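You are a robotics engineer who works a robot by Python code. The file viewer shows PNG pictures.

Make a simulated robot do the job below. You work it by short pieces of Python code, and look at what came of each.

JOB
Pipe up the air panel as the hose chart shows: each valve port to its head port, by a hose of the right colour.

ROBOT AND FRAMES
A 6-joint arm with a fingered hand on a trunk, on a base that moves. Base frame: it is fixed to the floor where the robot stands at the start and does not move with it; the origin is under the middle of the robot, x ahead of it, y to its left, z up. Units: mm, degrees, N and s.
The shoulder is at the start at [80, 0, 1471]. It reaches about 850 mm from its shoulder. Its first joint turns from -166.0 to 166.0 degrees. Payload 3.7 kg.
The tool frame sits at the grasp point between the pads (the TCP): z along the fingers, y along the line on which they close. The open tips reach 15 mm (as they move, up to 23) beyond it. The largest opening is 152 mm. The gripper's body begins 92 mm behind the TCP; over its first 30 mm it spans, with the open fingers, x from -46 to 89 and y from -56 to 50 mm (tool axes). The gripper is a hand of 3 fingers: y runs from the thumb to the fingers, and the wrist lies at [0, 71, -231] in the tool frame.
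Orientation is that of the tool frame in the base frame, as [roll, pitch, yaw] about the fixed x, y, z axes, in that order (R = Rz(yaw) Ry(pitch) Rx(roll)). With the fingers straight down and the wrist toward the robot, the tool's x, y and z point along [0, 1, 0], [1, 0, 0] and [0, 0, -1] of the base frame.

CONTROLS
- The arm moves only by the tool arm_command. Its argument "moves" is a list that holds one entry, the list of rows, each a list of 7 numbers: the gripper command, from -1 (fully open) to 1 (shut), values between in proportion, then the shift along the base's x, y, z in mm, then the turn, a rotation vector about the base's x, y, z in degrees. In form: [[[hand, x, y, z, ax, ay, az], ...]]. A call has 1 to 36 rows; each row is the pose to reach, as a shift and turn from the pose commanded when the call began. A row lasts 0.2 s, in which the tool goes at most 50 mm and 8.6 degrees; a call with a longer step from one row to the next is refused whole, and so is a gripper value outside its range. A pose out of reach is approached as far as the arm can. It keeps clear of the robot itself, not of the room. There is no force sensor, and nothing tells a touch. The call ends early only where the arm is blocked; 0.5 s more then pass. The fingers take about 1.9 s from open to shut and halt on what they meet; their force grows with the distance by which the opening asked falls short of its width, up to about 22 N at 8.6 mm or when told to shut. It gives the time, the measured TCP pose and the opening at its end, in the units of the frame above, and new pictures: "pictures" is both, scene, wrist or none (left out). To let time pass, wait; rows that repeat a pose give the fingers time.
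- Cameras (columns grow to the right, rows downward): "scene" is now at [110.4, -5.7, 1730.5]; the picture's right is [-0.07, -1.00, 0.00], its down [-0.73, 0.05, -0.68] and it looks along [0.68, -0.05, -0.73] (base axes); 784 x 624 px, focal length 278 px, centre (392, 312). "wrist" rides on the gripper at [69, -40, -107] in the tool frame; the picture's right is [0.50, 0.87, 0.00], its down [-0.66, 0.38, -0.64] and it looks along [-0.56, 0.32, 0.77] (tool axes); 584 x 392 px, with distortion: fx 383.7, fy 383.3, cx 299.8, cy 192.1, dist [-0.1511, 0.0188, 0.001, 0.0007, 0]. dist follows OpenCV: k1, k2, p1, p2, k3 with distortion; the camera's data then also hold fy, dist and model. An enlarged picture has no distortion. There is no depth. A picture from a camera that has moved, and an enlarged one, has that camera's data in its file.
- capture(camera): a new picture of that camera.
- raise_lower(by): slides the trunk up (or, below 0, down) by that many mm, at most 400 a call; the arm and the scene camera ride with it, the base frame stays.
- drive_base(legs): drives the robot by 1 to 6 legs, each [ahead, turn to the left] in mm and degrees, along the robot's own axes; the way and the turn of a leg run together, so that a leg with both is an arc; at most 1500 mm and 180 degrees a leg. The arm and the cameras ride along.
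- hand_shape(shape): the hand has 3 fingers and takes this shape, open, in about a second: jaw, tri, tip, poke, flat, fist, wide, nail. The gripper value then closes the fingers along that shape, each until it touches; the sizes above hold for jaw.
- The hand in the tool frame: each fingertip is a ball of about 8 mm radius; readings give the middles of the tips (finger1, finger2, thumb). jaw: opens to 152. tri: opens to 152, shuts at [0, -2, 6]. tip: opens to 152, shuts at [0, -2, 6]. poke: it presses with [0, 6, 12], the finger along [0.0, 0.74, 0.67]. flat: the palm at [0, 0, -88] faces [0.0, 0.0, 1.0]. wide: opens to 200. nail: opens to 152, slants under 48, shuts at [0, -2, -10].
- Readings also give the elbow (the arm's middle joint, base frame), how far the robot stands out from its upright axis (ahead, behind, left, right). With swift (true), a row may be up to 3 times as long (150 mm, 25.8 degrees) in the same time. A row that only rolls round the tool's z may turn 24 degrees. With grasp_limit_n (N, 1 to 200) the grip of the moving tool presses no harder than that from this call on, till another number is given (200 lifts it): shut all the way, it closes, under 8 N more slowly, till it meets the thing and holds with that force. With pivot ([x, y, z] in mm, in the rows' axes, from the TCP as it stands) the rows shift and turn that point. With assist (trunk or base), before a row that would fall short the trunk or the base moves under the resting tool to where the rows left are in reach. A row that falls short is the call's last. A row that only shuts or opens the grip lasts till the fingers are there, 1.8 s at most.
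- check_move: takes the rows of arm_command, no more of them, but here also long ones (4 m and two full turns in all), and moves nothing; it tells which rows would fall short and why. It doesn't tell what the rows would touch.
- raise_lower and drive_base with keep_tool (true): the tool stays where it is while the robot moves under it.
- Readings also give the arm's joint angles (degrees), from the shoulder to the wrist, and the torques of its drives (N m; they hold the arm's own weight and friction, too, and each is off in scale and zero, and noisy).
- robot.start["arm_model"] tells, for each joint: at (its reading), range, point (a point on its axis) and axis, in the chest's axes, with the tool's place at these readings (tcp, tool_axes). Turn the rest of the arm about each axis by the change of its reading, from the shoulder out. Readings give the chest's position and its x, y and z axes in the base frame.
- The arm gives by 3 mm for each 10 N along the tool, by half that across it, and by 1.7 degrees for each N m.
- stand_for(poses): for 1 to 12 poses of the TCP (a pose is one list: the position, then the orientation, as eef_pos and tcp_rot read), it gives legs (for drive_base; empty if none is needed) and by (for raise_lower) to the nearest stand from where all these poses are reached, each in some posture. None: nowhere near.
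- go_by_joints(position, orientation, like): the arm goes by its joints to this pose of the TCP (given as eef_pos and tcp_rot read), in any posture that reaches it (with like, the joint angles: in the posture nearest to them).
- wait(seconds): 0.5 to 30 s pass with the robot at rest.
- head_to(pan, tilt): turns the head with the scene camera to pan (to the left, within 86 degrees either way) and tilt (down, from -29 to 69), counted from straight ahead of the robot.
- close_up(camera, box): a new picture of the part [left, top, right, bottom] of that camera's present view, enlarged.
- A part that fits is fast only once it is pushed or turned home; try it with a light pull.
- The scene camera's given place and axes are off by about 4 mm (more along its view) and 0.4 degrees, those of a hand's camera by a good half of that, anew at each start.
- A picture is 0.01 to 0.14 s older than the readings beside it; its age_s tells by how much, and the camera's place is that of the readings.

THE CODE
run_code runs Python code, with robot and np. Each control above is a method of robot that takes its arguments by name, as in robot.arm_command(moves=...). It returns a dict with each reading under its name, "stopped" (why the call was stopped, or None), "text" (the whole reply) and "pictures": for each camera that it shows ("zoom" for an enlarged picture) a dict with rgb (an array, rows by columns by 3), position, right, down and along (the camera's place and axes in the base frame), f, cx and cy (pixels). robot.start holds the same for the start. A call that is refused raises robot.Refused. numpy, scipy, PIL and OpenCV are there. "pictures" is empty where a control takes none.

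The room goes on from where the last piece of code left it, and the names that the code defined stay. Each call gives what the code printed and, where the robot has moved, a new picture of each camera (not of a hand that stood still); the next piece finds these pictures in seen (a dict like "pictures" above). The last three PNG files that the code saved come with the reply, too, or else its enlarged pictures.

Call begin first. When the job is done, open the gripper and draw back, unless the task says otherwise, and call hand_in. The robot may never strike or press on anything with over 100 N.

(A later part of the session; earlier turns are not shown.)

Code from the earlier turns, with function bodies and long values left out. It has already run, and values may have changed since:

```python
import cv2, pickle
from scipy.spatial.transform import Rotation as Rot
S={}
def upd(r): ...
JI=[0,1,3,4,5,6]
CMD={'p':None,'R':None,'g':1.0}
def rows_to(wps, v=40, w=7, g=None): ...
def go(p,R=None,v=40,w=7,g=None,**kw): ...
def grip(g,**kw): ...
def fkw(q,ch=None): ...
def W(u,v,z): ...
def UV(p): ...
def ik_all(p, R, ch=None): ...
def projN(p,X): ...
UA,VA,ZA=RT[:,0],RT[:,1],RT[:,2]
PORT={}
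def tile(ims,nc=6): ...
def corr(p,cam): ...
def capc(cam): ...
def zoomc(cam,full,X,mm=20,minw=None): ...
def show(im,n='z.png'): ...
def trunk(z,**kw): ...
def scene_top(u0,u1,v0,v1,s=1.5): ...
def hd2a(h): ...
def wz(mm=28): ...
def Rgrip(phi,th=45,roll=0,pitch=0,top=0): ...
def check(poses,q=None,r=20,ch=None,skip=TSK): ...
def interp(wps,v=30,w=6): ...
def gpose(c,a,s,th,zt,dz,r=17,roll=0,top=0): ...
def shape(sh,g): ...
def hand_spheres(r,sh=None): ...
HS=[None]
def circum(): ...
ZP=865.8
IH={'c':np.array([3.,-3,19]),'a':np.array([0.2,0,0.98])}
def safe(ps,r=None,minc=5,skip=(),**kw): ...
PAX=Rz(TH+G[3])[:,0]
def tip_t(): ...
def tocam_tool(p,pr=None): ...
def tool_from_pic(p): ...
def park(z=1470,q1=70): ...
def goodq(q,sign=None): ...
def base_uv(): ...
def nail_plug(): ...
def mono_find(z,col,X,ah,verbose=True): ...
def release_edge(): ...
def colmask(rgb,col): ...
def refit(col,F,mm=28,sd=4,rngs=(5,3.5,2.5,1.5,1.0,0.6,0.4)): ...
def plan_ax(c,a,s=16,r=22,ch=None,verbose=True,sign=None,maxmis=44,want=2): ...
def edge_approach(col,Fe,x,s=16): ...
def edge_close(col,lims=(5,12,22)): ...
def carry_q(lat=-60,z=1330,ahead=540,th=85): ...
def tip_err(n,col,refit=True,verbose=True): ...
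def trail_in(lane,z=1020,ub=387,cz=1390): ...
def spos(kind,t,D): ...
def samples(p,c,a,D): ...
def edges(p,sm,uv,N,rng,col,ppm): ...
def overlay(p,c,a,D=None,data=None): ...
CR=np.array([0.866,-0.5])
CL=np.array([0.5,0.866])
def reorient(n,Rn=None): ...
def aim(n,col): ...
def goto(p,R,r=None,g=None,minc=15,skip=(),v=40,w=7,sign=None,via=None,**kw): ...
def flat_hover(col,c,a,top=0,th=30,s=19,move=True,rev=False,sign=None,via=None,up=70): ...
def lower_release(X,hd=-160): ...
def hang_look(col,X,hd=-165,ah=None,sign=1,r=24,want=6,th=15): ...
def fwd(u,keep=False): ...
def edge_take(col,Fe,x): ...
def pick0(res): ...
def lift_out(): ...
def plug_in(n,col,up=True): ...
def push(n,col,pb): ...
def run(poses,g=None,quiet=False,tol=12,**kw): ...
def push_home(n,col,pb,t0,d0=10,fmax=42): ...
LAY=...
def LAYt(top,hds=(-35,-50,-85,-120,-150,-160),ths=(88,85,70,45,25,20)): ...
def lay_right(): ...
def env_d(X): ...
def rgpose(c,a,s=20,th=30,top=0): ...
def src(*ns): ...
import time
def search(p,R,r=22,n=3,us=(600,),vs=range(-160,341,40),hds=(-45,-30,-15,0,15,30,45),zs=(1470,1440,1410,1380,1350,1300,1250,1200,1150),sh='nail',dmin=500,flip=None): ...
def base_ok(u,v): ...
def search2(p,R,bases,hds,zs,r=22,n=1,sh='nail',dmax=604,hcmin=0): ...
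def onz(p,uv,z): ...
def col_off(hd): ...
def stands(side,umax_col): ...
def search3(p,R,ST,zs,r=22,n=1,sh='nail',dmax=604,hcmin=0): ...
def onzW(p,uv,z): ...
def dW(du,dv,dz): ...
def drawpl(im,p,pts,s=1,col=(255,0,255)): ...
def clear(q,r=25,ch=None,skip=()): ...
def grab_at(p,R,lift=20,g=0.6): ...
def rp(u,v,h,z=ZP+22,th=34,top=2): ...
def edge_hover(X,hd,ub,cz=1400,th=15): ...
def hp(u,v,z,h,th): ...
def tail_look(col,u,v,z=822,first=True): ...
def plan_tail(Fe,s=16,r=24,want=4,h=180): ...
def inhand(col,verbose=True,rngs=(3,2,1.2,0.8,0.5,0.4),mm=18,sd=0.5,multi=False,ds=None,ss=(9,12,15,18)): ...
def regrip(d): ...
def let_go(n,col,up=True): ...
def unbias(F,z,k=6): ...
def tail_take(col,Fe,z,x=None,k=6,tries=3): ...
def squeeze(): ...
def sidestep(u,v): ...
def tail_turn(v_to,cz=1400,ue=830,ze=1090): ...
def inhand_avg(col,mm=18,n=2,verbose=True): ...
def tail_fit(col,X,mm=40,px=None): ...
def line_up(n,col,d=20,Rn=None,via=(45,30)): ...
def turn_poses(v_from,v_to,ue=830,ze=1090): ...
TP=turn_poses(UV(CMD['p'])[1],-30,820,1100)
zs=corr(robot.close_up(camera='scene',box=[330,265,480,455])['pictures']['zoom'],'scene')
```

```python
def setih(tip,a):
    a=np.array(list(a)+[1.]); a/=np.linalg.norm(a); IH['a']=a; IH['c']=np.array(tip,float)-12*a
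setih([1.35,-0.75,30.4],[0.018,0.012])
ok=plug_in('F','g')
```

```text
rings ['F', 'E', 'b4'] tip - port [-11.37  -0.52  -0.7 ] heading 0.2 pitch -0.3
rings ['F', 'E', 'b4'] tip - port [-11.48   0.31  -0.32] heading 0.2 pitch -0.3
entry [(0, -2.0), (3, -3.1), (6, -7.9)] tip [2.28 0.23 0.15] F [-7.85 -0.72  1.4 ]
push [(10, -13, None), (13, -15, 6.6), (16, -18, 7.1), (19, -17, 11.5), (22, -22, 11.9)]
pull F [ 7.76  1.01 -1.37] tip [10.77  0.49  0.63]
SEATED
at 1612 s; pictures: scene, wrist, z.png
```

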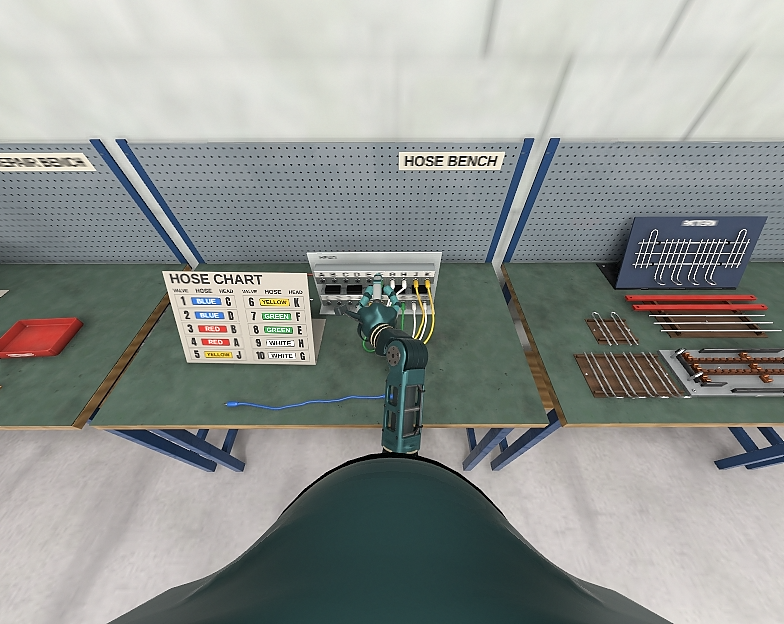

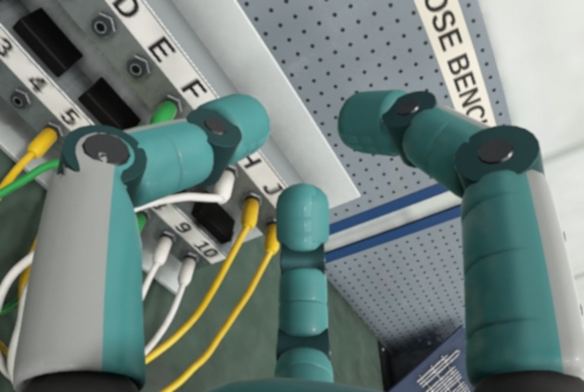

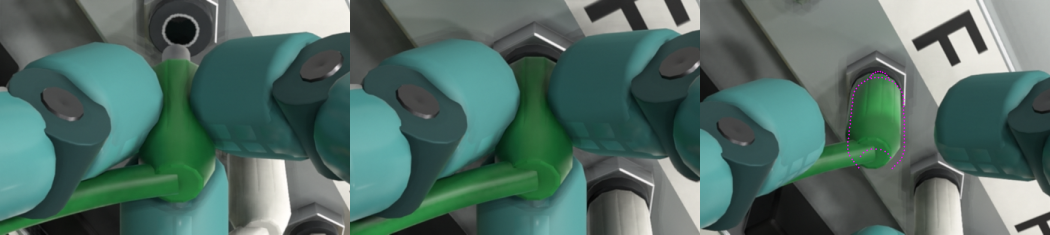

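```python
park(1478,45); f=capc('scene'); zs=corr(robot.close_up(camera='scene',box=[330,275,480,465])['pictures']['zoom'],'scene'); show(zs['rgb'],'arm.png')
Fe,z=tail_look('g',588,-160,z=824); show(overlay(z,Fe['c'],Fe['a'])); x=plan_tail(unbias(Fe,z,8))
```

```text
61 [9, 1, 14, 25, 12, 0] plug [ 586.3  -160.49  811.47] heading -99.5 pitch -88.6
th 0 clear 14.7 mid [[-3, -14, 97, -38, -67, -108]]
at 1626 s; pictures: scene, wrist, arm.png, z.png
```

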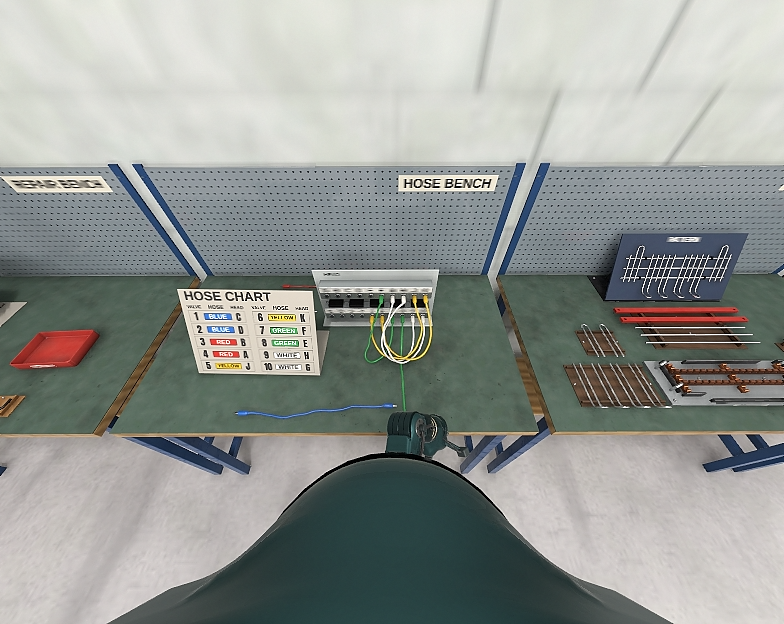

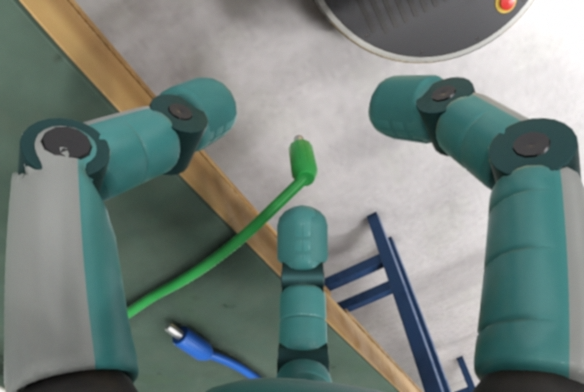

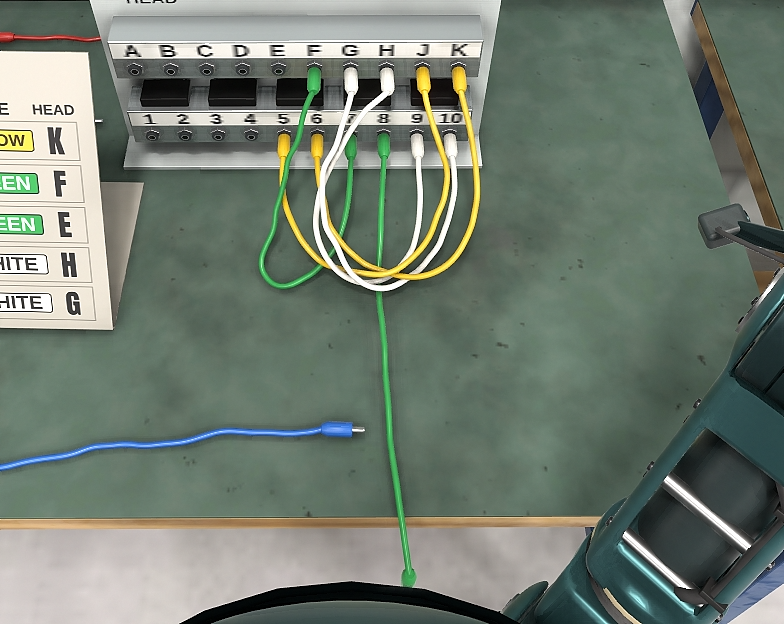

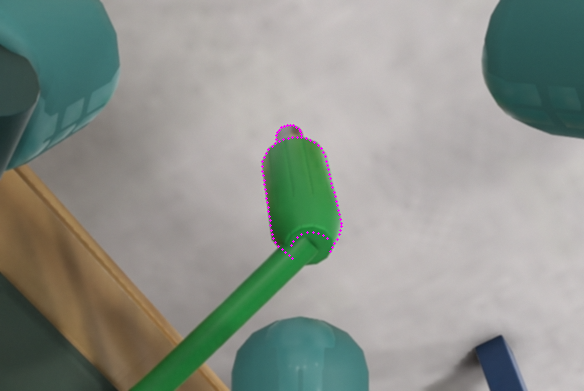

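```python
go(CMD['p']+[0,0,35],CMD['R'],v=20,quiet=True); park(1478,45)
def Rslant(roll,mis,dirn):
    # hand rolled to the right by roll; its rear displaced by mis toward direction dirn (0 up, 90 right)
    R=Rot.from_rotvec(PAX*np.radians(roll)).as_matrix()@Rgrip(0,90)
    e=np.cos(np.radians(dirn))*np.array([0,0,1.])-np.sin(np.radians(dirn))*VA
    ax=np.cross(-PAX,e); return Rot.from_rotvec(ax/np.linalg.norm(ax)*np.radians(mis)).as_matrix()@R
def slant_clear(n,R,ds=(14,5,-12),r=12,s=15):
    HS[0]='tri'; X,rad,nm=hand_spheres(r); HS[0]=None; best=(1e9,)
    for d in ds:
        p=PORT[n]-PAX*(d+12+s)-R@[0,0,6.]
        for k,dd in env_d(X@R.T+p).items():
            dd=dd-rad
            if k in('topman','botman','sol'): dd=np.where([m in('tip','dist') for m in nm],1e9,dd)
            i=dd.argmin()
            if dd[i]<best[0]: best=(round(float(dd[i]),1),nm[i],k,d)
    return best
for n in('b1','b2','A','B'):
    for mis in(0,4,8,12,16,20):
        o=max(((slant_clear(n,Rslant(ro,mis,di)),ro,di) for ro in range(0,121,10) for di in((30,45,60,75,90,105,120) if mis else (0,))),key=lambda x:x[0][0])
        print(n,mis,o)
```

```text
b1 0 ((-18.4, 'body', 'chart', 14), 10, 0)
b1 4 ((-17.6, 'body', 'chart', 5), 0, 60)
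b1 8 ((-13.6, 'body', 'chart', 5), 50, 75)
b1 12 ((-6.6, 'body', 'chart', 14), 50, 75)
b1 16 ((-0.1, 'body', 'chart', 14), 50, 75)
b1 20 ((6.5, 'body', 'chart', 14), 40, 75)
b2 0 ((-2.2, 'wrist', 'table', 14), 40, 0)
b2 4 ((9.5, 'wrist', 'table', -12), 40, 45)
b2 8 ((13.9, 'j2', 'table', -12), 40, 45)
b2 12 ((16.4, 'j2', 'table', -12), 40, 45)
b2 16 ((19.9, 'cam', 'chart', -12), 40, 30)
b2 20 ((21.8, 'j3', 'botman', -12), 80, 30)
A 0 ((-15.3, 'body', 'chart', -12), 10, 0)
A 4 ((-11.5, 'body', 'chart', -12), 10, 60)
A 8 ((-10.3, 'prox', 'chart', 14), 100, 75)
A 12 ((-4.7, 'body', 'chart', -12), 100, 75)
A 16 ((1.2, 'prox', 'chart', 14), 100, 75)
A 20 ((6.6, 'j2', 'chart', 14), 100, 90)
B 0 ((8.6, 'body', 'chart', -12), 90, 0)
B 4 ((16.4, 'body', 'chart', -12), 90, 75)
B 8 ((24.2, 'body', 'chart', -12), 90, 75)
B 12 ((25.3, 'j3', 'topman', -12), 100, 45)
B 16 ((24.5, 'j3', 'topman', -12), 90, 30)
B 20 ((23.2, 'j3', 'topman', -12), 90, 30)
at 1634 s; pictures: scene, wrist
```

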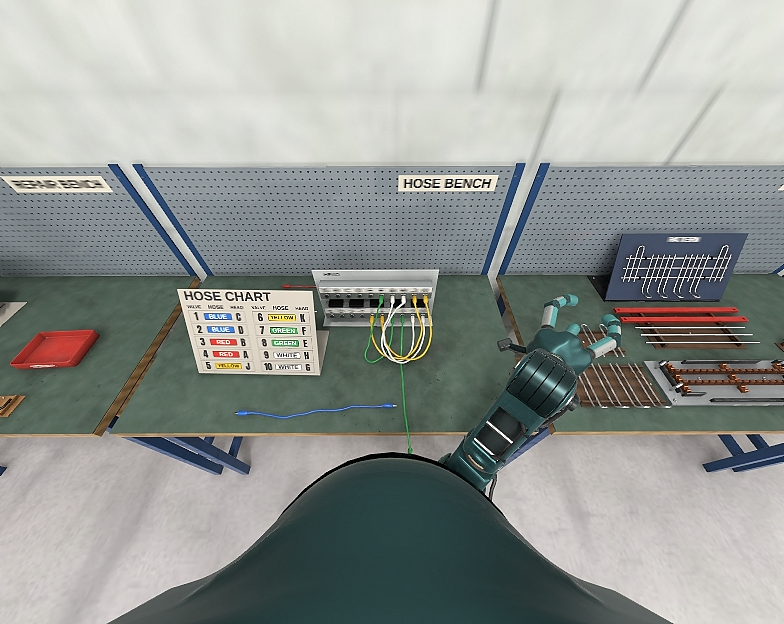

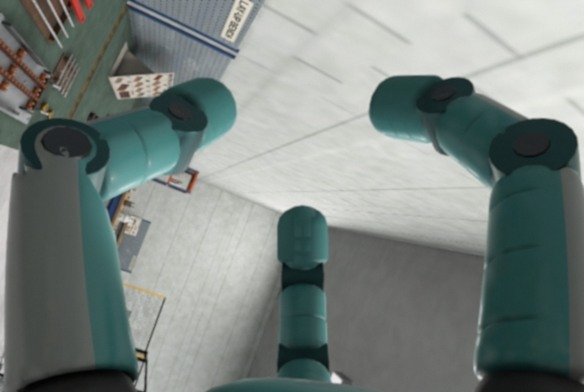

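```python
fwd(335); show(scene_top(600,850,-250,420,1.2))
c,a=W(706,-115,ZP),hd2a(-90)
for top in(0,1,2):
    p,R=gpose(c,a,19,30,-10,3,top=top); print(top,[np.round(q[JI]).astype(int).tolist() for q in ik_all(p,R) if abs(q[0])<110])
p,R=gpose(c,a,19,30,-10,3,top=0); qs=[q for q in ik_all(p,R) if abs(q[0])<110 and q[5]<0]
LIFT=[(W(720,-70,1000),Rgrip(-85,45)),(W(750,-20,1150),Rgrip(-70,65)),(W(790,20,1290),Rgrip(-55,82)),(W(800,20,1385),Rgrip(-40,88)),(W(830,-200,1390),Rgrip(-35,88)),(W(880,-420,1385),Rgrip(-35,88)),LAY[0]]
print(check(interp([(p,R)]+LIFT,v=20,w=5),q=qs[0],r=14))
for w_ in LIFT: print([np.round(q[JI]).astype(int).tolist() for q in ik_all(*w_) if abs(q[0])<110 and q[5]<0])
```

```text
base uv [ 334.33 -112.09] hd -0.8 stop None chest z 1475.7 out [474.0, 268.0, 304.0, 395.0]
0 [[-22, -8, 95, -21, -58, 169]]
1 []
2 [[-32, 12, 58, -59, -111, -59]]
{'q': [35, 38, 104, 35, -79, 46], 'margin': 0.0, 'err': 91.4, 'clear': (34.5, 'j2', 'table'), 'jump': 6.4}
[[-38, -1, 110, -34, -88, 163]]
[[-51, 11, 116, -51, -103, 136]]
[[-56, 21, 122, -61, -100, 107]]
[[-55, 27, 138, -54, -101, 81]]
[]
[[43, 30, 128, 41, -94, 52]]
[[35, 38, 104, 35, -79, 46]]
at 1636 s; pictures: scene, wrist, z.png
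```

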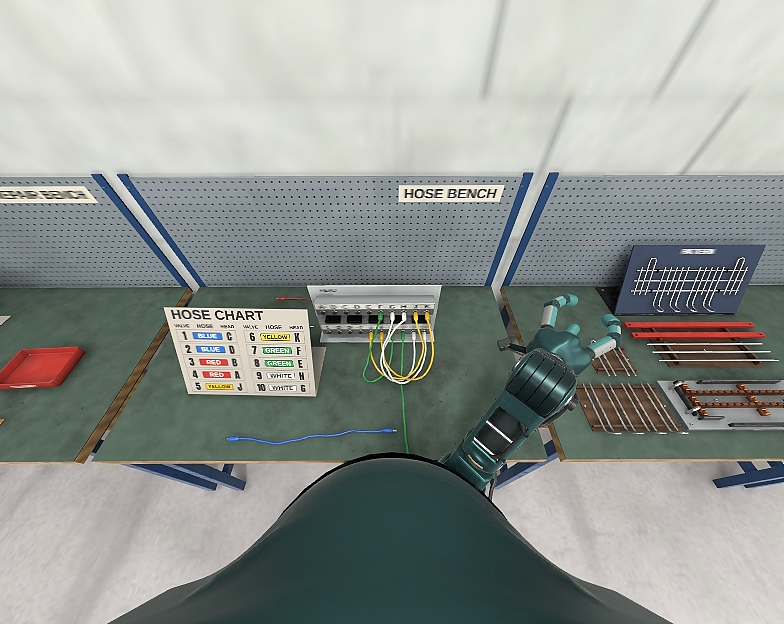

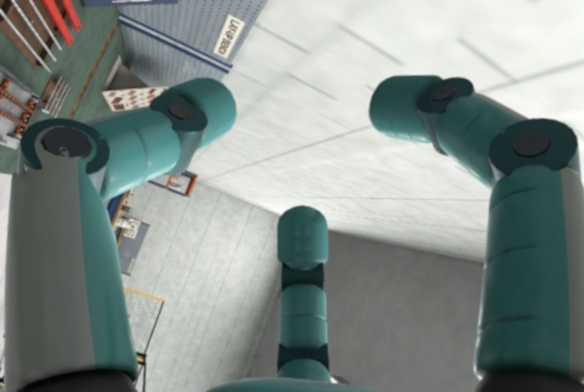

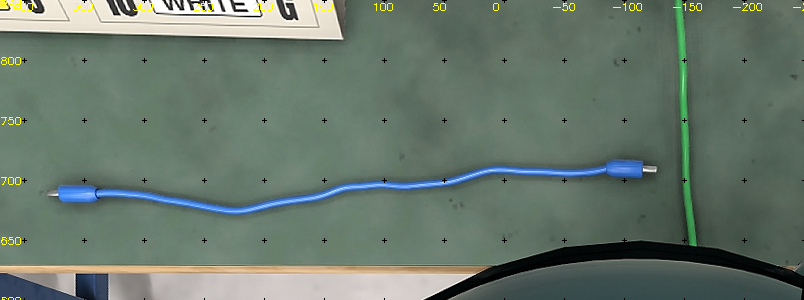

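```python
shape('nail',0.55); c,a=W(709,-115,ZP),hd2a(-87)
Ft,z=flat_hover('b',c,a,top=0,sign=1); print(S['joint angles']); show(overlay(z,Ft['c'],Ft['a']))
```

```text
fit inl 108 / 116 [7, 24, 16, 47, 14, 0] rms 0.09 
plug [ 710.1  -114.65  865.86] -92.3
[-20.9, -7.0, 0.0, 98.9, -17.7, -62.0, 162.5]
at 1645 s; pictures: scene, wrist, z.png
```

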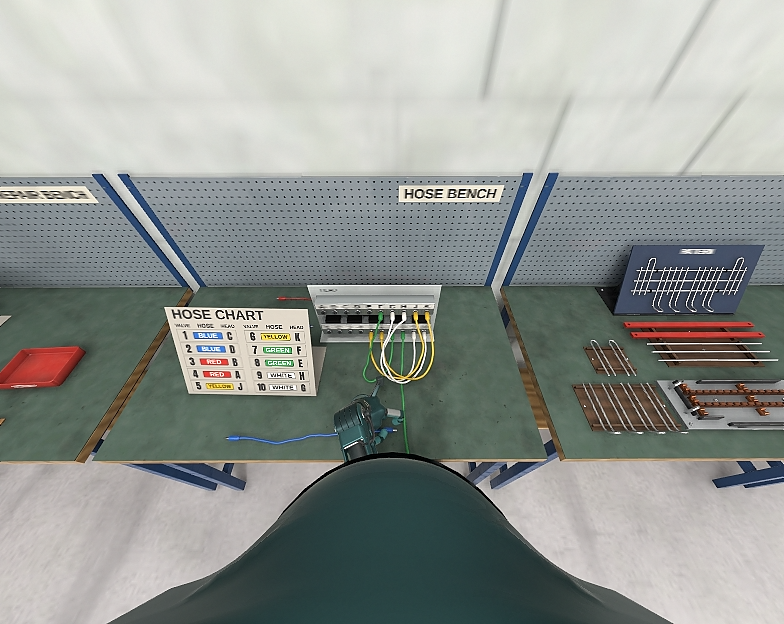

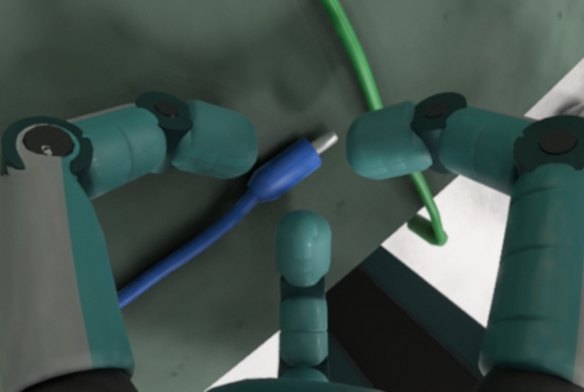

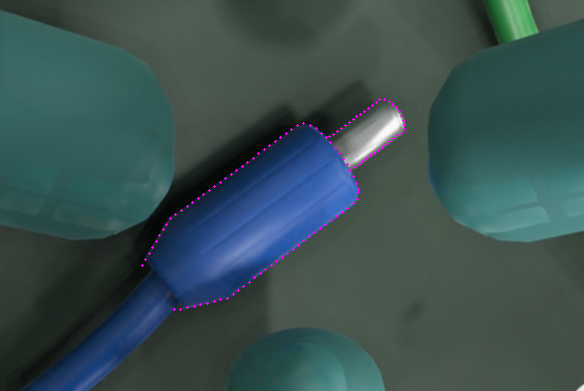

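```python
c,a=Ft['c'],Ft['a']; pg,Rg=gpose(c-a*19,hd2a(-88),0,30,-10,3,top=0); grab_at(pg,Rg,lift=25); show(wz(30)['rgb'])
```

```text
touch at 0.0 dtq -2.9 meas dz 0.1
closed 15.7 [[13.1, 7.3, -11.0], [-12.6, 8.4, -11.5], [-0.1, -14.9, -10.7]]
held 14.7 [[11.9, 6.9, -10.3], [-13.0, 7.8, -10.3], [0.9, -14.9, -9.6]]
at 1652 s; pictures: scene, wrist, z.png
```

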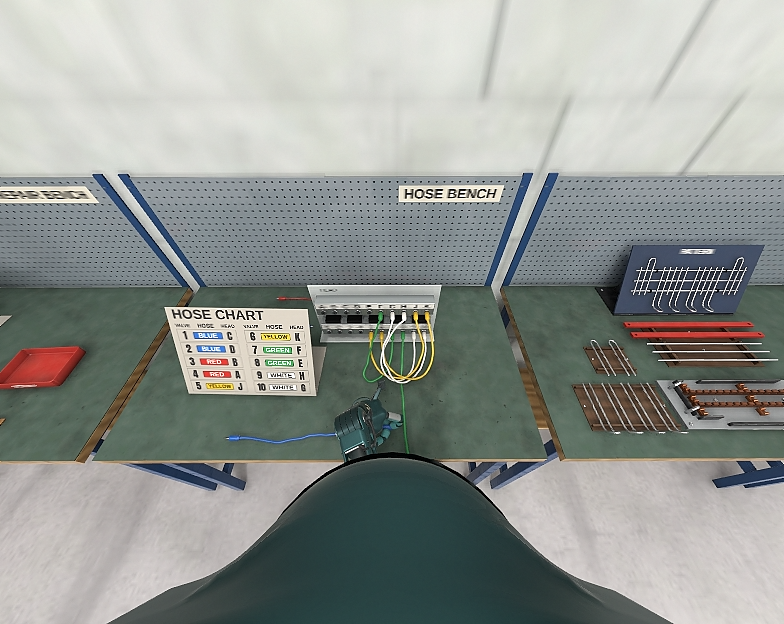

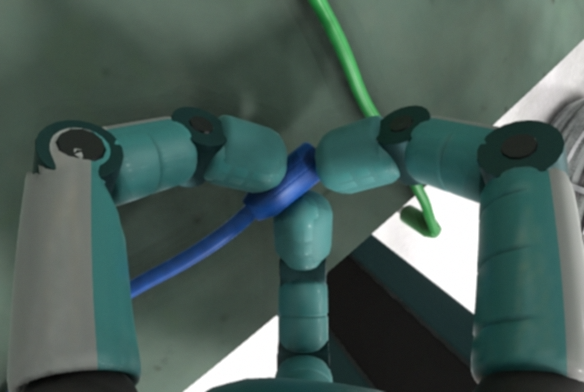

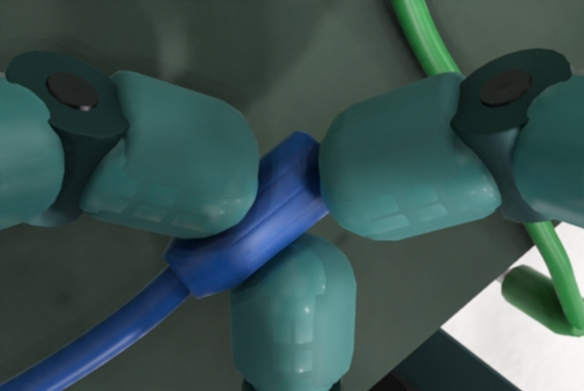

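```python
LIFT=[(W(720,-70,1000),Rgrip(-83,45)),(W(745,-20,1150),Rgrip(-70,65)),(W(770,20,1290),Rgrip(-57,82)),(W(785,30,1390),Rgrip(-45,88))]
safe(rows_to(LIFT,v=18,w=4),r=14,quiet=True); print(S['grip_width'],S['joint angles']); upd(robot.wait(seconds=1))
fwd(225)
(u0,v0),h0=base_uv()
SW=[(W(u0+560,v0+60,1395),Rgrip(-35,88)),(W(u0+580,v0-120,1395),Rgrip(-35,88)),(W(u0+545,-440,1390),Rgrip(-35,88))]
print(check(rows_to(SW,v=18,w=4),r=14))
safe(rows_to(SW,v=18,w=4),r=14,quiet=True); print(S['grip_width']); upd(robot.wait(seconds=1))
```

```text
14.7 [-58.5, 29.4, 0.0, 133.1, -62.1, -102.5, 84.0]
base uv [ 228.14 -110.74] hd -0.6 stop None chest z 1476.0 out [474.0, 268.0, 310.0, 304.0]
{'q': [45, 32, 125, 44, -94, 51], 'margin': 4.9, 'err': 0.0, 'clear': (296.2, 'elbow', 'table'), 'jump': 4.7}
13.9
at 1670 s; pictures: scene, wrist
```

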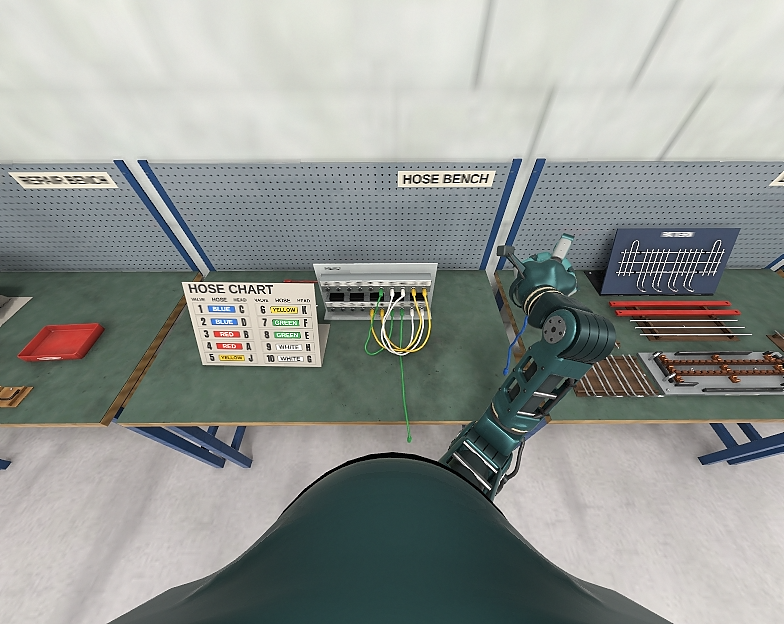

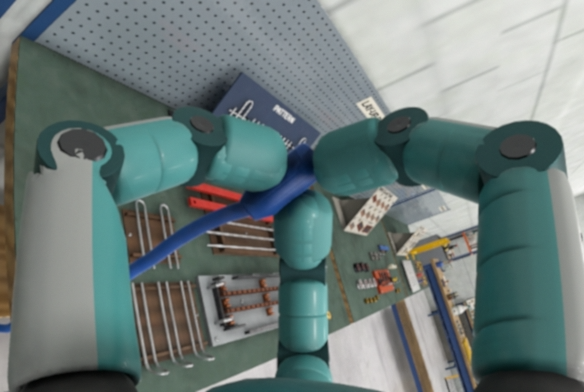

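```python
fwd(338); safe(rows_to([LAY[0]],v=15),r=14,quiet=True); upd(robot.wait(seconds=2))
im=lay_right()
trunk(1400,keep_tool=True)
X=lower_release(W(545,-435,800))
Fe,z,res=hang_look('b',X); show(tile([im,overlay(z,Fe['c'],Fe['a'])],2))
```

```text
base uv [ 335.05 -108.81] hd -0.8 stop None chest z 1476.0 out [565.0, 268.0, 304.0, 356.0]
11.5 [[10.0, 6.8, -10.7], [-12.3, 7.6, -10.0], [0.4, -14.9, -8.2]]
78 [11, 1, 14, 30, 14, 0] plug [ 565.28 -383.95  745.21] heading 168.3 pitch -62.0
81 [12, 3, 18, 32, 9, 0] plug [ 565.42 -383.66  745.45] heading 168.5 pitch -61.6
cost,dh,el,mis,off,clear [34.0, 20, 90, 28, 0, 12.6] [ 63.  -8.  91.  11. -45. 163.]
cost,dh,el,mis,off,clear [35.4, 25, 90, 28, 0, 10.1] [ 64.  -8.  91.  16. -46. 154.]
cost,dh,el,mis,off,clear [36.7, 30, 90, 28, 0, 6.8] [ 65.  -7.  91.  21. -48. 146.]
at 1702 s; pictures: scene, wrist, z.png
```

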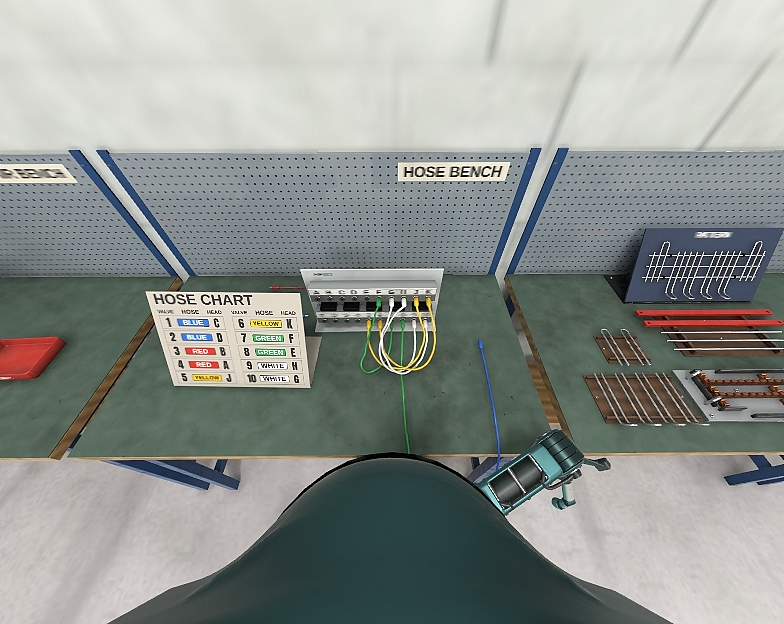

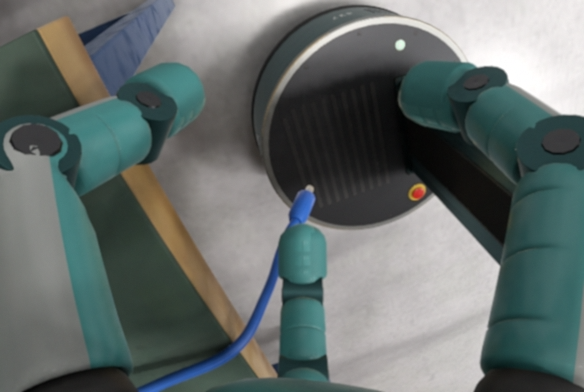

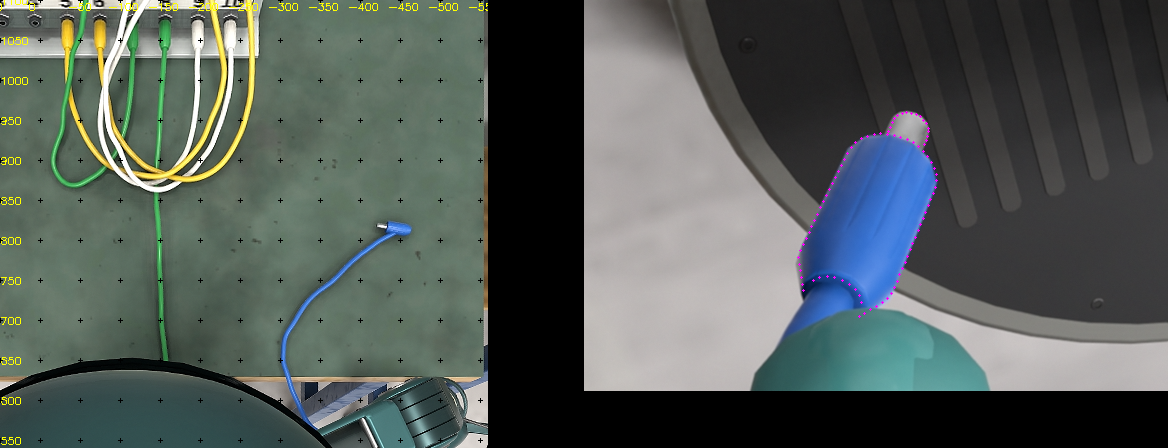

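```python
x=res[0]
Fe,z=edge_approach('b',Fe,x); ims=[overlay(z,Fe['c'],Fe['a'])]; print(IH)
edge_close('b',(5,))
DO=([0.3,0.3],[0.2,0.25],[0.25,0.15],[0.12,0.2],[0.35,0.2])
Fh,zt=inhand('b',multi=True,ds=DO,ss=(11,14,17),verbose='all'); ims.append(overlay(zt,IH['c'],IH['a'])); show(tile(ims,2))
```

```text
101 [13, 8, 20, 36, 16, 1] plug [ 566.14 -387.21  744.14] heading 172.6 pitch -60.2
F [ 0.14 -0.99 -1.57]
77 [6, 6, 12, 29, 16, 1] plug [ 566.24 -387.13  748.3 ] heading 172.6 pitch -60.7
residual (tool) [ 0.04 -0.67 -2.4 ]
{'c': array([ 5.51,  5.63, 19.93]), 'a': array([0.34, 0.35, 0.87])}
[[11.2, 6.9, 6.5], [-11.5, 7.6, 6.4], [-0.5, -14.6, 6.0]] 11.8
[ 7.1  6.8 28.6] [0.28 0.27 0.92] 36 [3, 4, 0, 9, 12, 0]
[ 8.2  6.9 28.6] [0.32 0.27 0.91] 36 [3, 3, 0, 12, 11, 0]
[ 7.3  6.8 28.7] [0.29 0.27 0.92] 36 [3, 3, 0, 10, 11, 1]
[ 6.9  6.8 28.6] [0.28 0.27 0.92] 36 [3, 3, 0, 11, 10, 1]
[ 8.3  7.9 30. ] [0.32 0.3  0.9 ] 32 [3, 1, 0, 9, 11, 0]
[ 3.1  6.8 27.4] [0.13 0.29 0.95] 30 [0, 0, 4, 7, 10, 0]
in hand tip [ 7.06  6.77 28.63] a [0.285, 0.266, 0.921] s 12.3 w 11.8 cc [-0.4  -0.72] 36 [3, 4, 0, 9, 12, 0]
at 1710 s; pictures: scene, wrist, z.png
```

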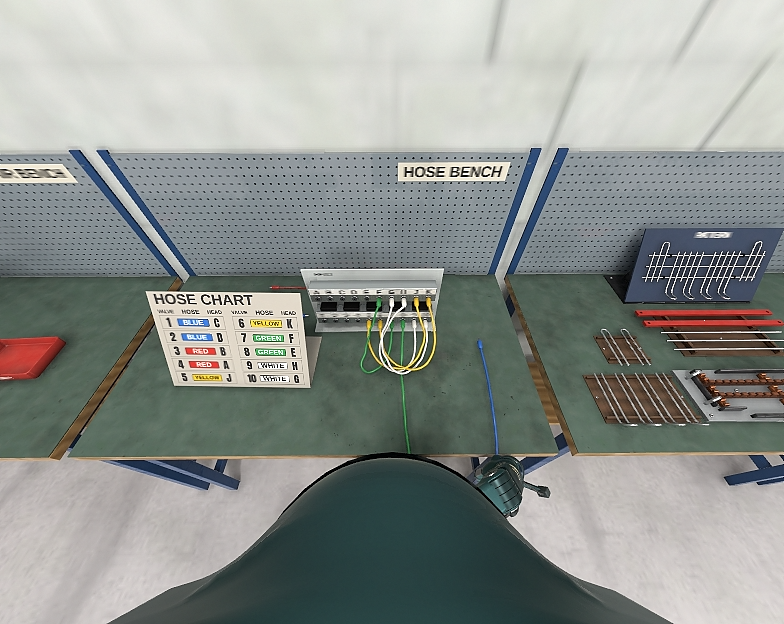

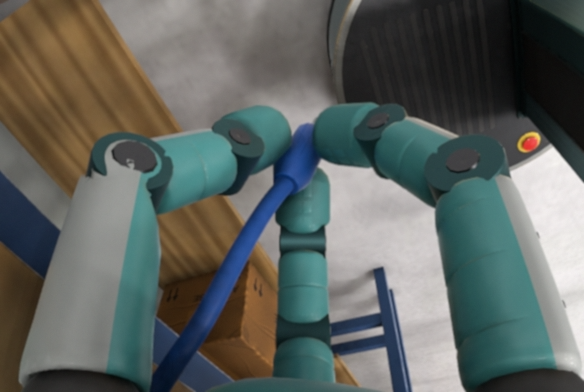

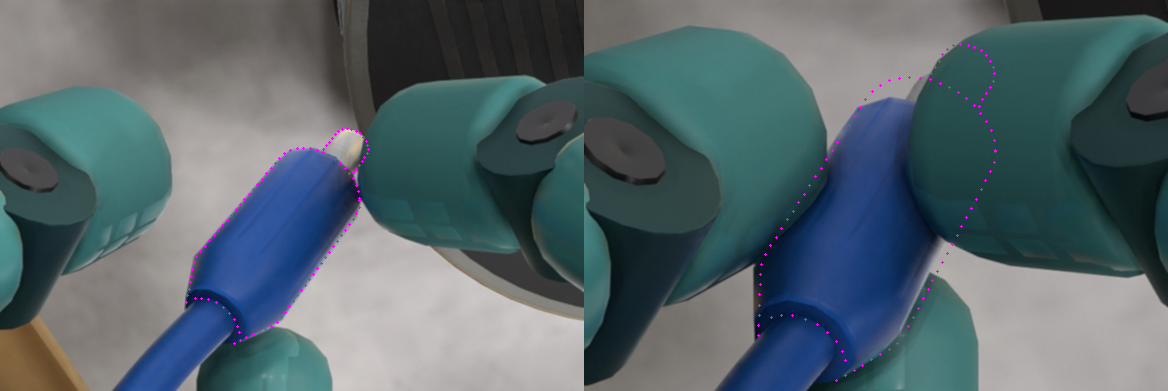

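```python
def R_for(a,at,Rn):
    at=np.array(at,float); at/=np.linalg.norm(at); b=Rn@at; v=np.cross(b,a); return Rot.from_rotvec(v/np.linalg.norm(v)*np.arccos(np.clip(a@b,-1,1))).as_matrix()@Rn
def at_of(sl,ang): return np.array([np.sin(np.radians(sl))*np.cos(np.radians(ang)),np.sin(np.radians(sl))*np.sin(np.radians(ang)),np.cos(np.radians(sl))])
grip(0.58,quiet=True); upd(robot.wait(seconds=1.5))
Fe,z=refit('b',Fe,rngs=(3.5,2.5,1.5,1.0,0.6,0.4)); pp,RR=tool_from_pic(z); print('in tool',RR.T@(Fe['c']-pp),RR.T@Fe['a'])
Rn=R_for(Fe['a'],at_of(26,20),Rgrip(188,0)); pn=CMD['p']+(Fe['c']-pp)-Fe['a']*19.5-Rn@[0,0,6.]
ps=rows_to([(pn,Rn)],v=3,w=2); print(check(ps,r=24,skip=()))
safe(ps,r=24,minc=2,quiet=True); upd(robot.wait(seconds=1))
Fe,z=refit('b',Fe,rngs=(3.5,2.5,1.5,1.0,0.6,0.4)); pp,RR=tool_from_pic(z); print('in tool',RR.T@(Fe['c']-pp),RR.T@Fe['a']); ims=[overlay(z,Fe['c'],Fe['a'])]
IH['c'],IH['a']=RR.T@(Fe['c']-pp),RR.T@Fe['a']
edge_close('b',(5,))
DO=([0.35,0.12],[0.25,0.1],[0.3,0.02],[0.3,0.2],[0.18,0.08])
Fh,zt=inhand('b',multi=True,ds=DO,ss=(13,16,19),verbose='all'); ims.append(overlay(zt,IH['c'],IH['a'])); show(tile(ims,2))
```

```text
74 [2, 3, 12, 34, 15, 1] plug [ 567.68 -380.4   748.31] heading 170.6 pitch -61.1
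in tool [ 1.47 11.44 19.21] [0.33 0.36 0.88]
{'q': [62, -1, 88, 6, -58, 172], 'margin': 0.0, 'err': 8.6, 'clear': (6.5, 'body', 'table'), 'jump': 2.0}
Traceback (most recent call last):
  File "code216", line 8, in <module>
    safe(ps,r=24,minc=2,quiet=True); upd(robot.wait(seconds=1))
    ~~~~^^^^^^^^^^^^^^^^^^^^^^^^^^^
  File "code61", line 4, in safe
    if ck['err']>1 or ck['clear'][0]<minc or ck['jump']>25: raise RuntimeError(str(ck))
                                                            ^^^^^^^^^^^^^^^^^^^^^^^^^^^
RuntimeError: {'q': [62, -1, 88, 6, -58, 172], 'margin': 0.0, 'err': 8.6, 'clear': (6.5, 'body', 'table'), 'jump': 2.0}
at 1713 s; pictures: scene, wrist, 2478_zoom.png
```

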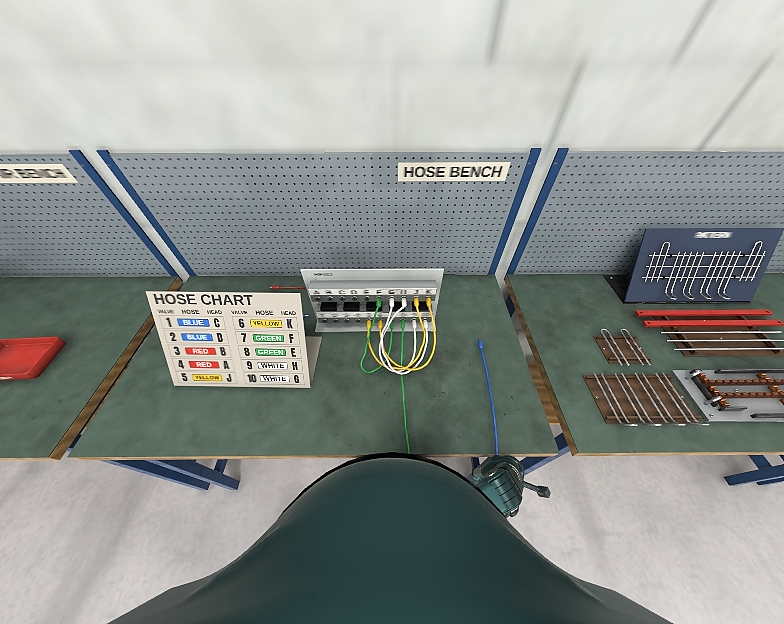

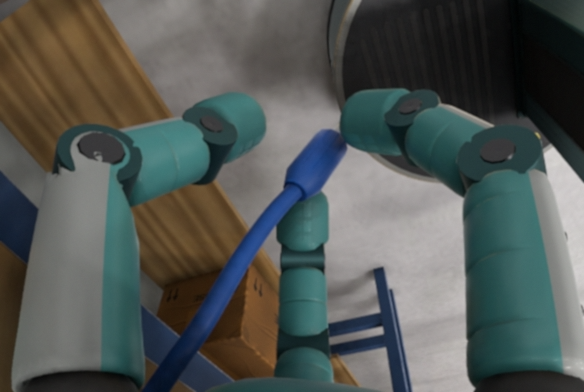

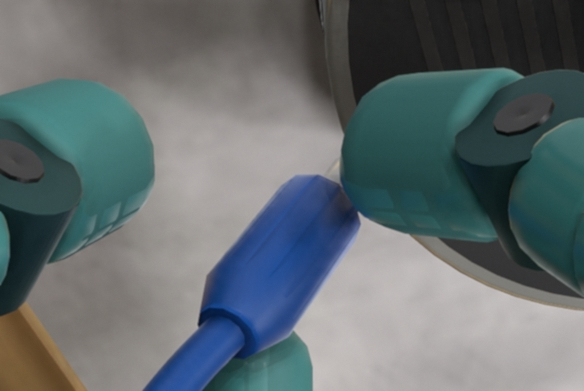

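```python
opts=[]
for h in(192,196,200,204):
    for sl,ang in((26,20),(26,26),(28,22)):
        Rn=R_for(Fe['a'],at_of(sl,ang),Rgrip(h,0)); pn=CMD['p']+(Fe['c']-pp)-Fe['a']*19.5-Rn@[0,0,6.]
        ck=check(rows_to([(pn,Rn)],v=3,w=2),r=24,skip=()); print(h,sl,ang,ck)
        if ck['margin']>3 and ck['clear'][0]>3: opts.append((pn,Rn))
pn,Rn=opts[0]
safe(rows_to([(pn,Rn)],v=3,w=2),r=24,minc=2,quiet=True); upd(robot.wait(seconds=1))
Fe,z=refit('b',Fe,rngs=(3.5,2.5,1.5,1.0,0.6,0.4)); pp,RR=tool_from_pic(z); print('in tool',RR.T@(Fe['c']-pp),RR.T@Fe['a']); ims=[overlay(z,Fe['c'],Fe['a'])]
d=Fe['c']-Fe['a']*19-(pp+RR@[0,0,6.]); print('res',RR.T@d)
if 1.5<np.linalg.norm(d)<9: go(CMD['p']+0.8*d,CMD['R'],v=3,quiet=True)
IH['a']=RR.T@Fe['a']; IH['c']=np.array([0,0,6.])+19*IH['a']
edge_close('b',(5,))
DO=([0.35,0.12],[0.25,0.1],[0.3,0.02],[0.3,0.2],[0.18,0.08])
Fh,zt=inhand('b',multi=True,ds=DO,ss=(13,16,19),verbose='all'); ims.append(overlay(zt,IH['c'],IH['a'])); show(tile(ims,2))
```

```text
192 26 20 {'q': [63, 0, 86, 9, -60, 170], 'margin': 2.5, 'err': 0.0, 'clear': (4.9, 'body', 'table'), 'jump': 2.4}
192 26 26 {'q': [63, -1, 88, 10, -58, 168], 'margin': 4.0, 'err': 0.0, 'clear': (6.5, 'body', 'table'), 'jump': 2.3}
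192 28 22 {'q': [64, -1, 87, 12, -59, 168], 'margin': 4.3, 'err': 0.0, 'clear': (9.2, 'body', 'table'), 'jump': 2.2}
196 26 20 {'q': [64, 2, 85, 12, -62, 165], 'margin': 6.9, 'err': 0.0, 'clear': (3.6, 'body', 'table'), 'jump': 2.4}
196 26 26 {'q': [64, 0, 87, 13, -60, 163], 'margin': 8.4, 'err': 0.0, 'clear': (5.5, 'body', 'table'), 'jump': 2.4}
196 28 22 {'q': [65, 1, 86, 15, -61, 163], 'margin': 8.4, 'err': 0.0, 'clear': (7.9, 'body', 'table'), 'jump': 2.6}
200 26 20 {'q': [65, 3, 83, 15, -64, 161], 'margin': 8.8, 'err': 0.0, 'clear': (2.2, 'body', 'table'), 'jump': 2.5}
200 26 26 {'q': [65, 1, 85, 16, -62, 159], 'margin': 9.1, 'err': 0.0, 'clear': (4.5, 'body', 'table'), 'jump': 2.4}
200 28 22 {'q': [66, 2, 84, 17, -63, 159], 'margin': 9.0, 'err': 0.0, 'clear': (6.6, 'body', 'table'), 'jump': 2.3}
204 26 20 {'q': [65, 4, 81, 17, -66, 157], 'margin': 9.3, 'err': 0.0, 'clear': (0.8, 'body', 'table'), 'jump': 2.5}
204 26 26 {'q': [66, 3, 83, 18, -64, 155], 'margin': 9.7, 'err': 0.0, 'clear': (3.3, 'body', 'table'), 'jump': 2.5}
204 28 22 {'q': [67, 4, 82, 20, -65, 156], 'margin': 9.5, 'err': 0.0, 'clear': (5.1, 'body', 'table'), 'jump': 2.4}
89 [10, 9, 16, 32, 14, 1] plug [ 566.77 -380.25  748.78] heading 170.4 pitch -61.0
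in tool [ 6.69  4.   22.47] [0.39 0.2  0.9 ]
res [-0.77  0.18 -0.58]
[[10.7, 7.4, 6.0], [-10.9, 5.9, 5.7], [-0.5, -13.7, 6.9]] 11.8
[ 4.8  4.8 30.4] [0.17 0.2  0.96] 35 [6, 1, 5, 4, 10, 0]
[ 4.7  4.9 30.3] [0.17 0.21 0.96] 35 [5, 1, 5, 5, 10, 0]
[ 5.1  5.  30.4] [0.18 0.21 0.96] 35 [7, 1, 2, 5, 10, 1]
[ 3.7  3.1 30.6] [0.14 0.17 0.98] 33 [5, 2, 5, 2, 10, 0]
[ 3.6  3.1 30.7] [0.14 0.17 0.98] 32 [5, 2, 5, 1, 11, 0]
[ 4.7  4.8 30.3] [0.17 0.21 0.96] 32 [6, 1, 5, 1, 10, 0]
in hand tip [ 4.77  4.8  30.36] a [0.169, 0.205, 0.964] s 13.1 w 11.8 cc [ 0.41 -0.66] 35 [6, 1, 5, 4, 10, 0]
at 1718 s; pictures: scene, wrist, z.png
```

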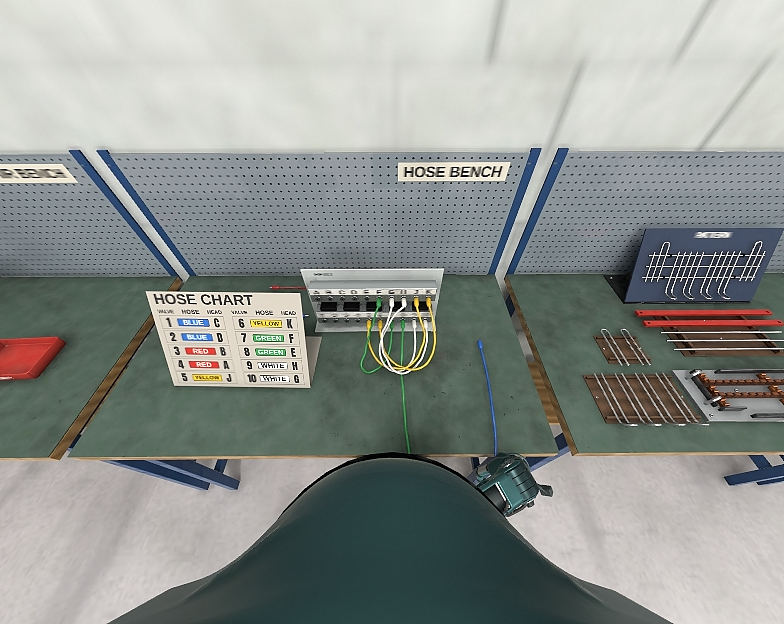

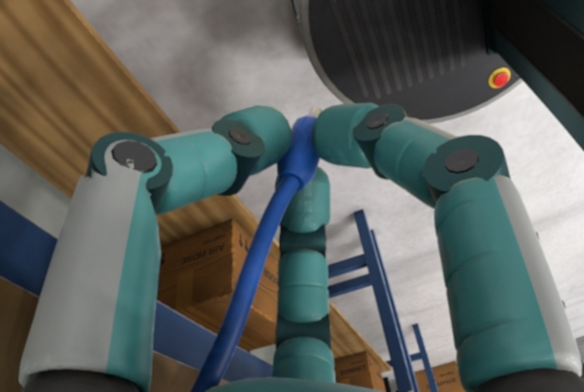

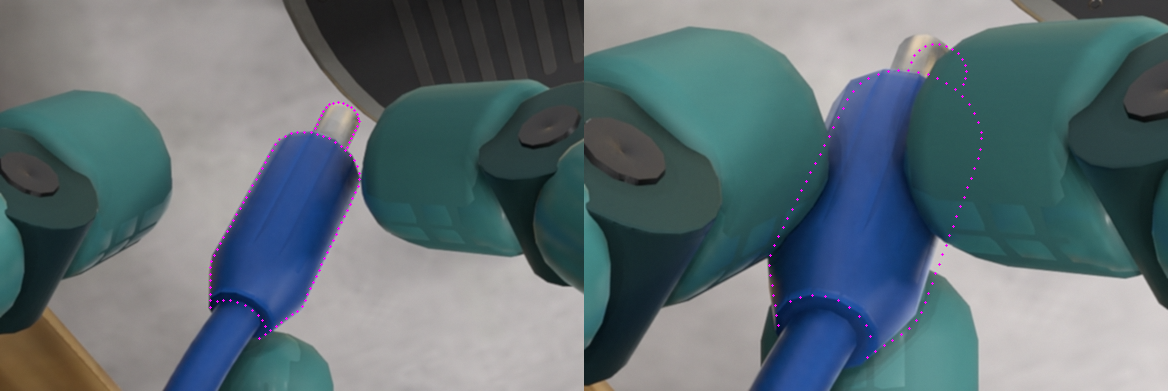

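```python
def _model():
    M=[]
    for s in(-2,-5,-8,-11,-14,-17,-20,-23):
        for sg in(-90,90): M.append((s,6.9,sg,'body'))
    for an in(-112,-100,100,112): M.append((-24.1,6.9,an,'ring'))
    for an in range(-75,76,10): M.append((-0.3,6.75,an,'front'))
    for s in(6,7.5,9,10.5):
        for sg in(-90,90): M.append((s,2.9,sg,'stub'))
    for an in range(-72,73,16): M.append((11.75,2.7,an,'tip'))
    for an in range(-70,71,14): M.append((-31.1,4.1,an,'rear'))
    return M
MOD=_model(); MS=np.array([m[:3] for m in MOD],float); MK=np.array([m[3] for m in MOD])
def gscore(z,G,Cs,As):
    C=z['position']; w=C-Cs; w/=np.linalg.norm(w,axis=1)[:,None]; cph=-(w*As).sum(1); ec=w+cph[:,None]*As; sph=np.linalg.norm(ec,axis=1); ec/=sph[:,None]; el=np.cross(As,ec)
    an=np.radians(MS[:,2]); rad=np.cos(an)[None,:,None]*ec[:,None]+np.sin(an)[None,:,None]*el[:,None]
    P=Cs[:,None]+MS[None,:,0,None]*As[:,None]+MS[None,:,1,None]*rad
    line=(MK=='body')|(MK=='stub'); tg=np.where(line[None,:,None],As[:,None],np.cross(As[:,None],rad))
    u=projN(z,P); t=projN(z,P+0.1*tg)-u; t/=np.linalg.norm(t,axis=2)[...,None]+1e-9; n=np.stack([t[...,1],-t[...,0]],-1)
    uc=projN(z,Cs[:,None]+MS[None,:,0,None]*As[:,None]); n*=np.sign(((u-uc)*n).sum(2))[...,None]
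    H,Wd=G['fm'].shape; ix=lambda q:(np.clip(q[...,1].round().astype(int),0,H-1),np.clip(q[...,0].round().astype(int),0,Wd-1))
    i0=ix(u); J=G['J'][i0]; g=np.sqrt(np.maximum(J[...,0]*n[...,0]**2+2*J[...,1]*n[...,0]*n[...,1]+J[...,2]*n[...,1]**2,0))
    cap_=np.where(MK=='rear',0.6,np.where((MK=='tip')|(MK=='stub'),1.0,1.5)); e=g/(g+cap_)
    ii,io=ix(u-6*n),ix(u+6*n); fin=G['fm'][ii]; fout=G['fm'][io]; body=np.isin(MK,['body','ring','front'])
    e=np.where(fin,0.3,np.where(fout,0.3+0.25*e,e))
    if G['col']!='w':
        e-=0.5*(body&~fin&~G['cm'][ii])+0.5*((MK!='rear')&G['cm'][io])+0.4*(((MK=='tip')|(MK=='stub'))&G['cm'][ii])
    hid=((MK=='stub')[None]&(MS[None,:,0]*sph[:,None]<6.6*cph[:,None]))|((MK=='tip')[None]&((11.7*sph[:,None]+2.7*np.cos(an)[None]*cph[:,None])<6.6*cph[:,None]))
    return np.where(hid,0.3,e).sum(1)
def gprep(z,col,sg=1.6):
    lab=cv2.cvtColor(cv2.GaussianBlur(z['rgb'],(0,0),sg).astype(np.float32)/255,cv2.COLOR_RGB2Lab); gy,gx=np.gradient(lab,axis=(0,1))
    return dict(J=np.stack([(gx*gx).sum(2),(gx*gy).sum(2),(gy*gy).sum(2)],-1),fm=cv2.morphologyEx(colmask(z['rgb'],'f').astype(np.uint8),cv2.MORPH_OPEN,np.ones((5,5),np.uint8))>0,cm=colmask(z['rgb'],col),col=col)
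def inhand2(col,verbose=True,axr=(-0.25,0.45),ayr=(-0.2,0.35),N=30000):
    z=capc('wrist'); pp,RR=tool_from_pic(z); z=zoomc('wrist',z,pp+RR@np.array([0,0,8.]),19); zt=tocam_tool(z); cx,_,cz=circum(); rng=np.random.default_rng(0)
    def mk(x):
        A=np.c_[x[:,0],x[:,1],np.sqrt(1-x[:,0]**2-x[:,1]**2)]; P=np.c_[cx+x[:,3:4]*CR+x[:,4:5]*CL,np.full(len(x),cz)]; return P+A*x[:,2:3],A
    pri=lambda x:0.5*(x[:,3]/0.5)**2+0.3*(x[:,4]/1.0)**2
    x=np.c_[rng.uniform(*axr,N),rng.uniform(*ayr,N),rng.uniform(8,21,N),rng.normal(0,0.4,N),rng.normal(0,0.9,N)]
    for sg,sd,keep in((4,0.6,300),(2.5,0.35,150),(1.6,0.2,60),(1.6,0.1,30)):
        G=gprep(zt,col,sg); sc=gscore(zt,G,*mk(x))-pri(x); o=np.argsort(-sc)[:keep]; xb,sb=x[o],sc[o]
        x=np.repeat(xb,8000//keep,0); x=x+rng.normal(0,1,x.shape)*np.array([0.03,0.03,1.0,0.4,0.6])*sd; x[:keep]=xb
    Cs,As=mk(xb); IH['c']=Cs.mean(0); IH['a']=As.mean(0)/np.linalg.norm(As.mean(0))
    if verbose: print('tip',tip_t(),'a',np.round(IH['a'],3).tolist(),'slant %.1f at %.0f'%(np.degrees(np.arccos(IH['a'][2])),np.degrees(np.arctan2(IH['a'][1],IH['a'][0]))),'s,cr,cl',xb.mean(0)[2:],'score %.1f'%sb[0],'sd',(Cs+12*As).std(0),'w',S['grip_width'])
    return zt
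t=time.time(); zt=inhand2('b'); print(time.time()-t); show(overlay(zt,IH['c'],IH['a']))
```

```text
tip [ 5.01  2.6  29.97] a [0.192, 0.131, 0.973] slant 13.4 at 34 s,cr,cl [12.44 -0.09  0.  ] score 30.0 sd [0.44 0.23 0.22] w 11.8
4.444775819778442
at 1718 s; pictures: z.png
```

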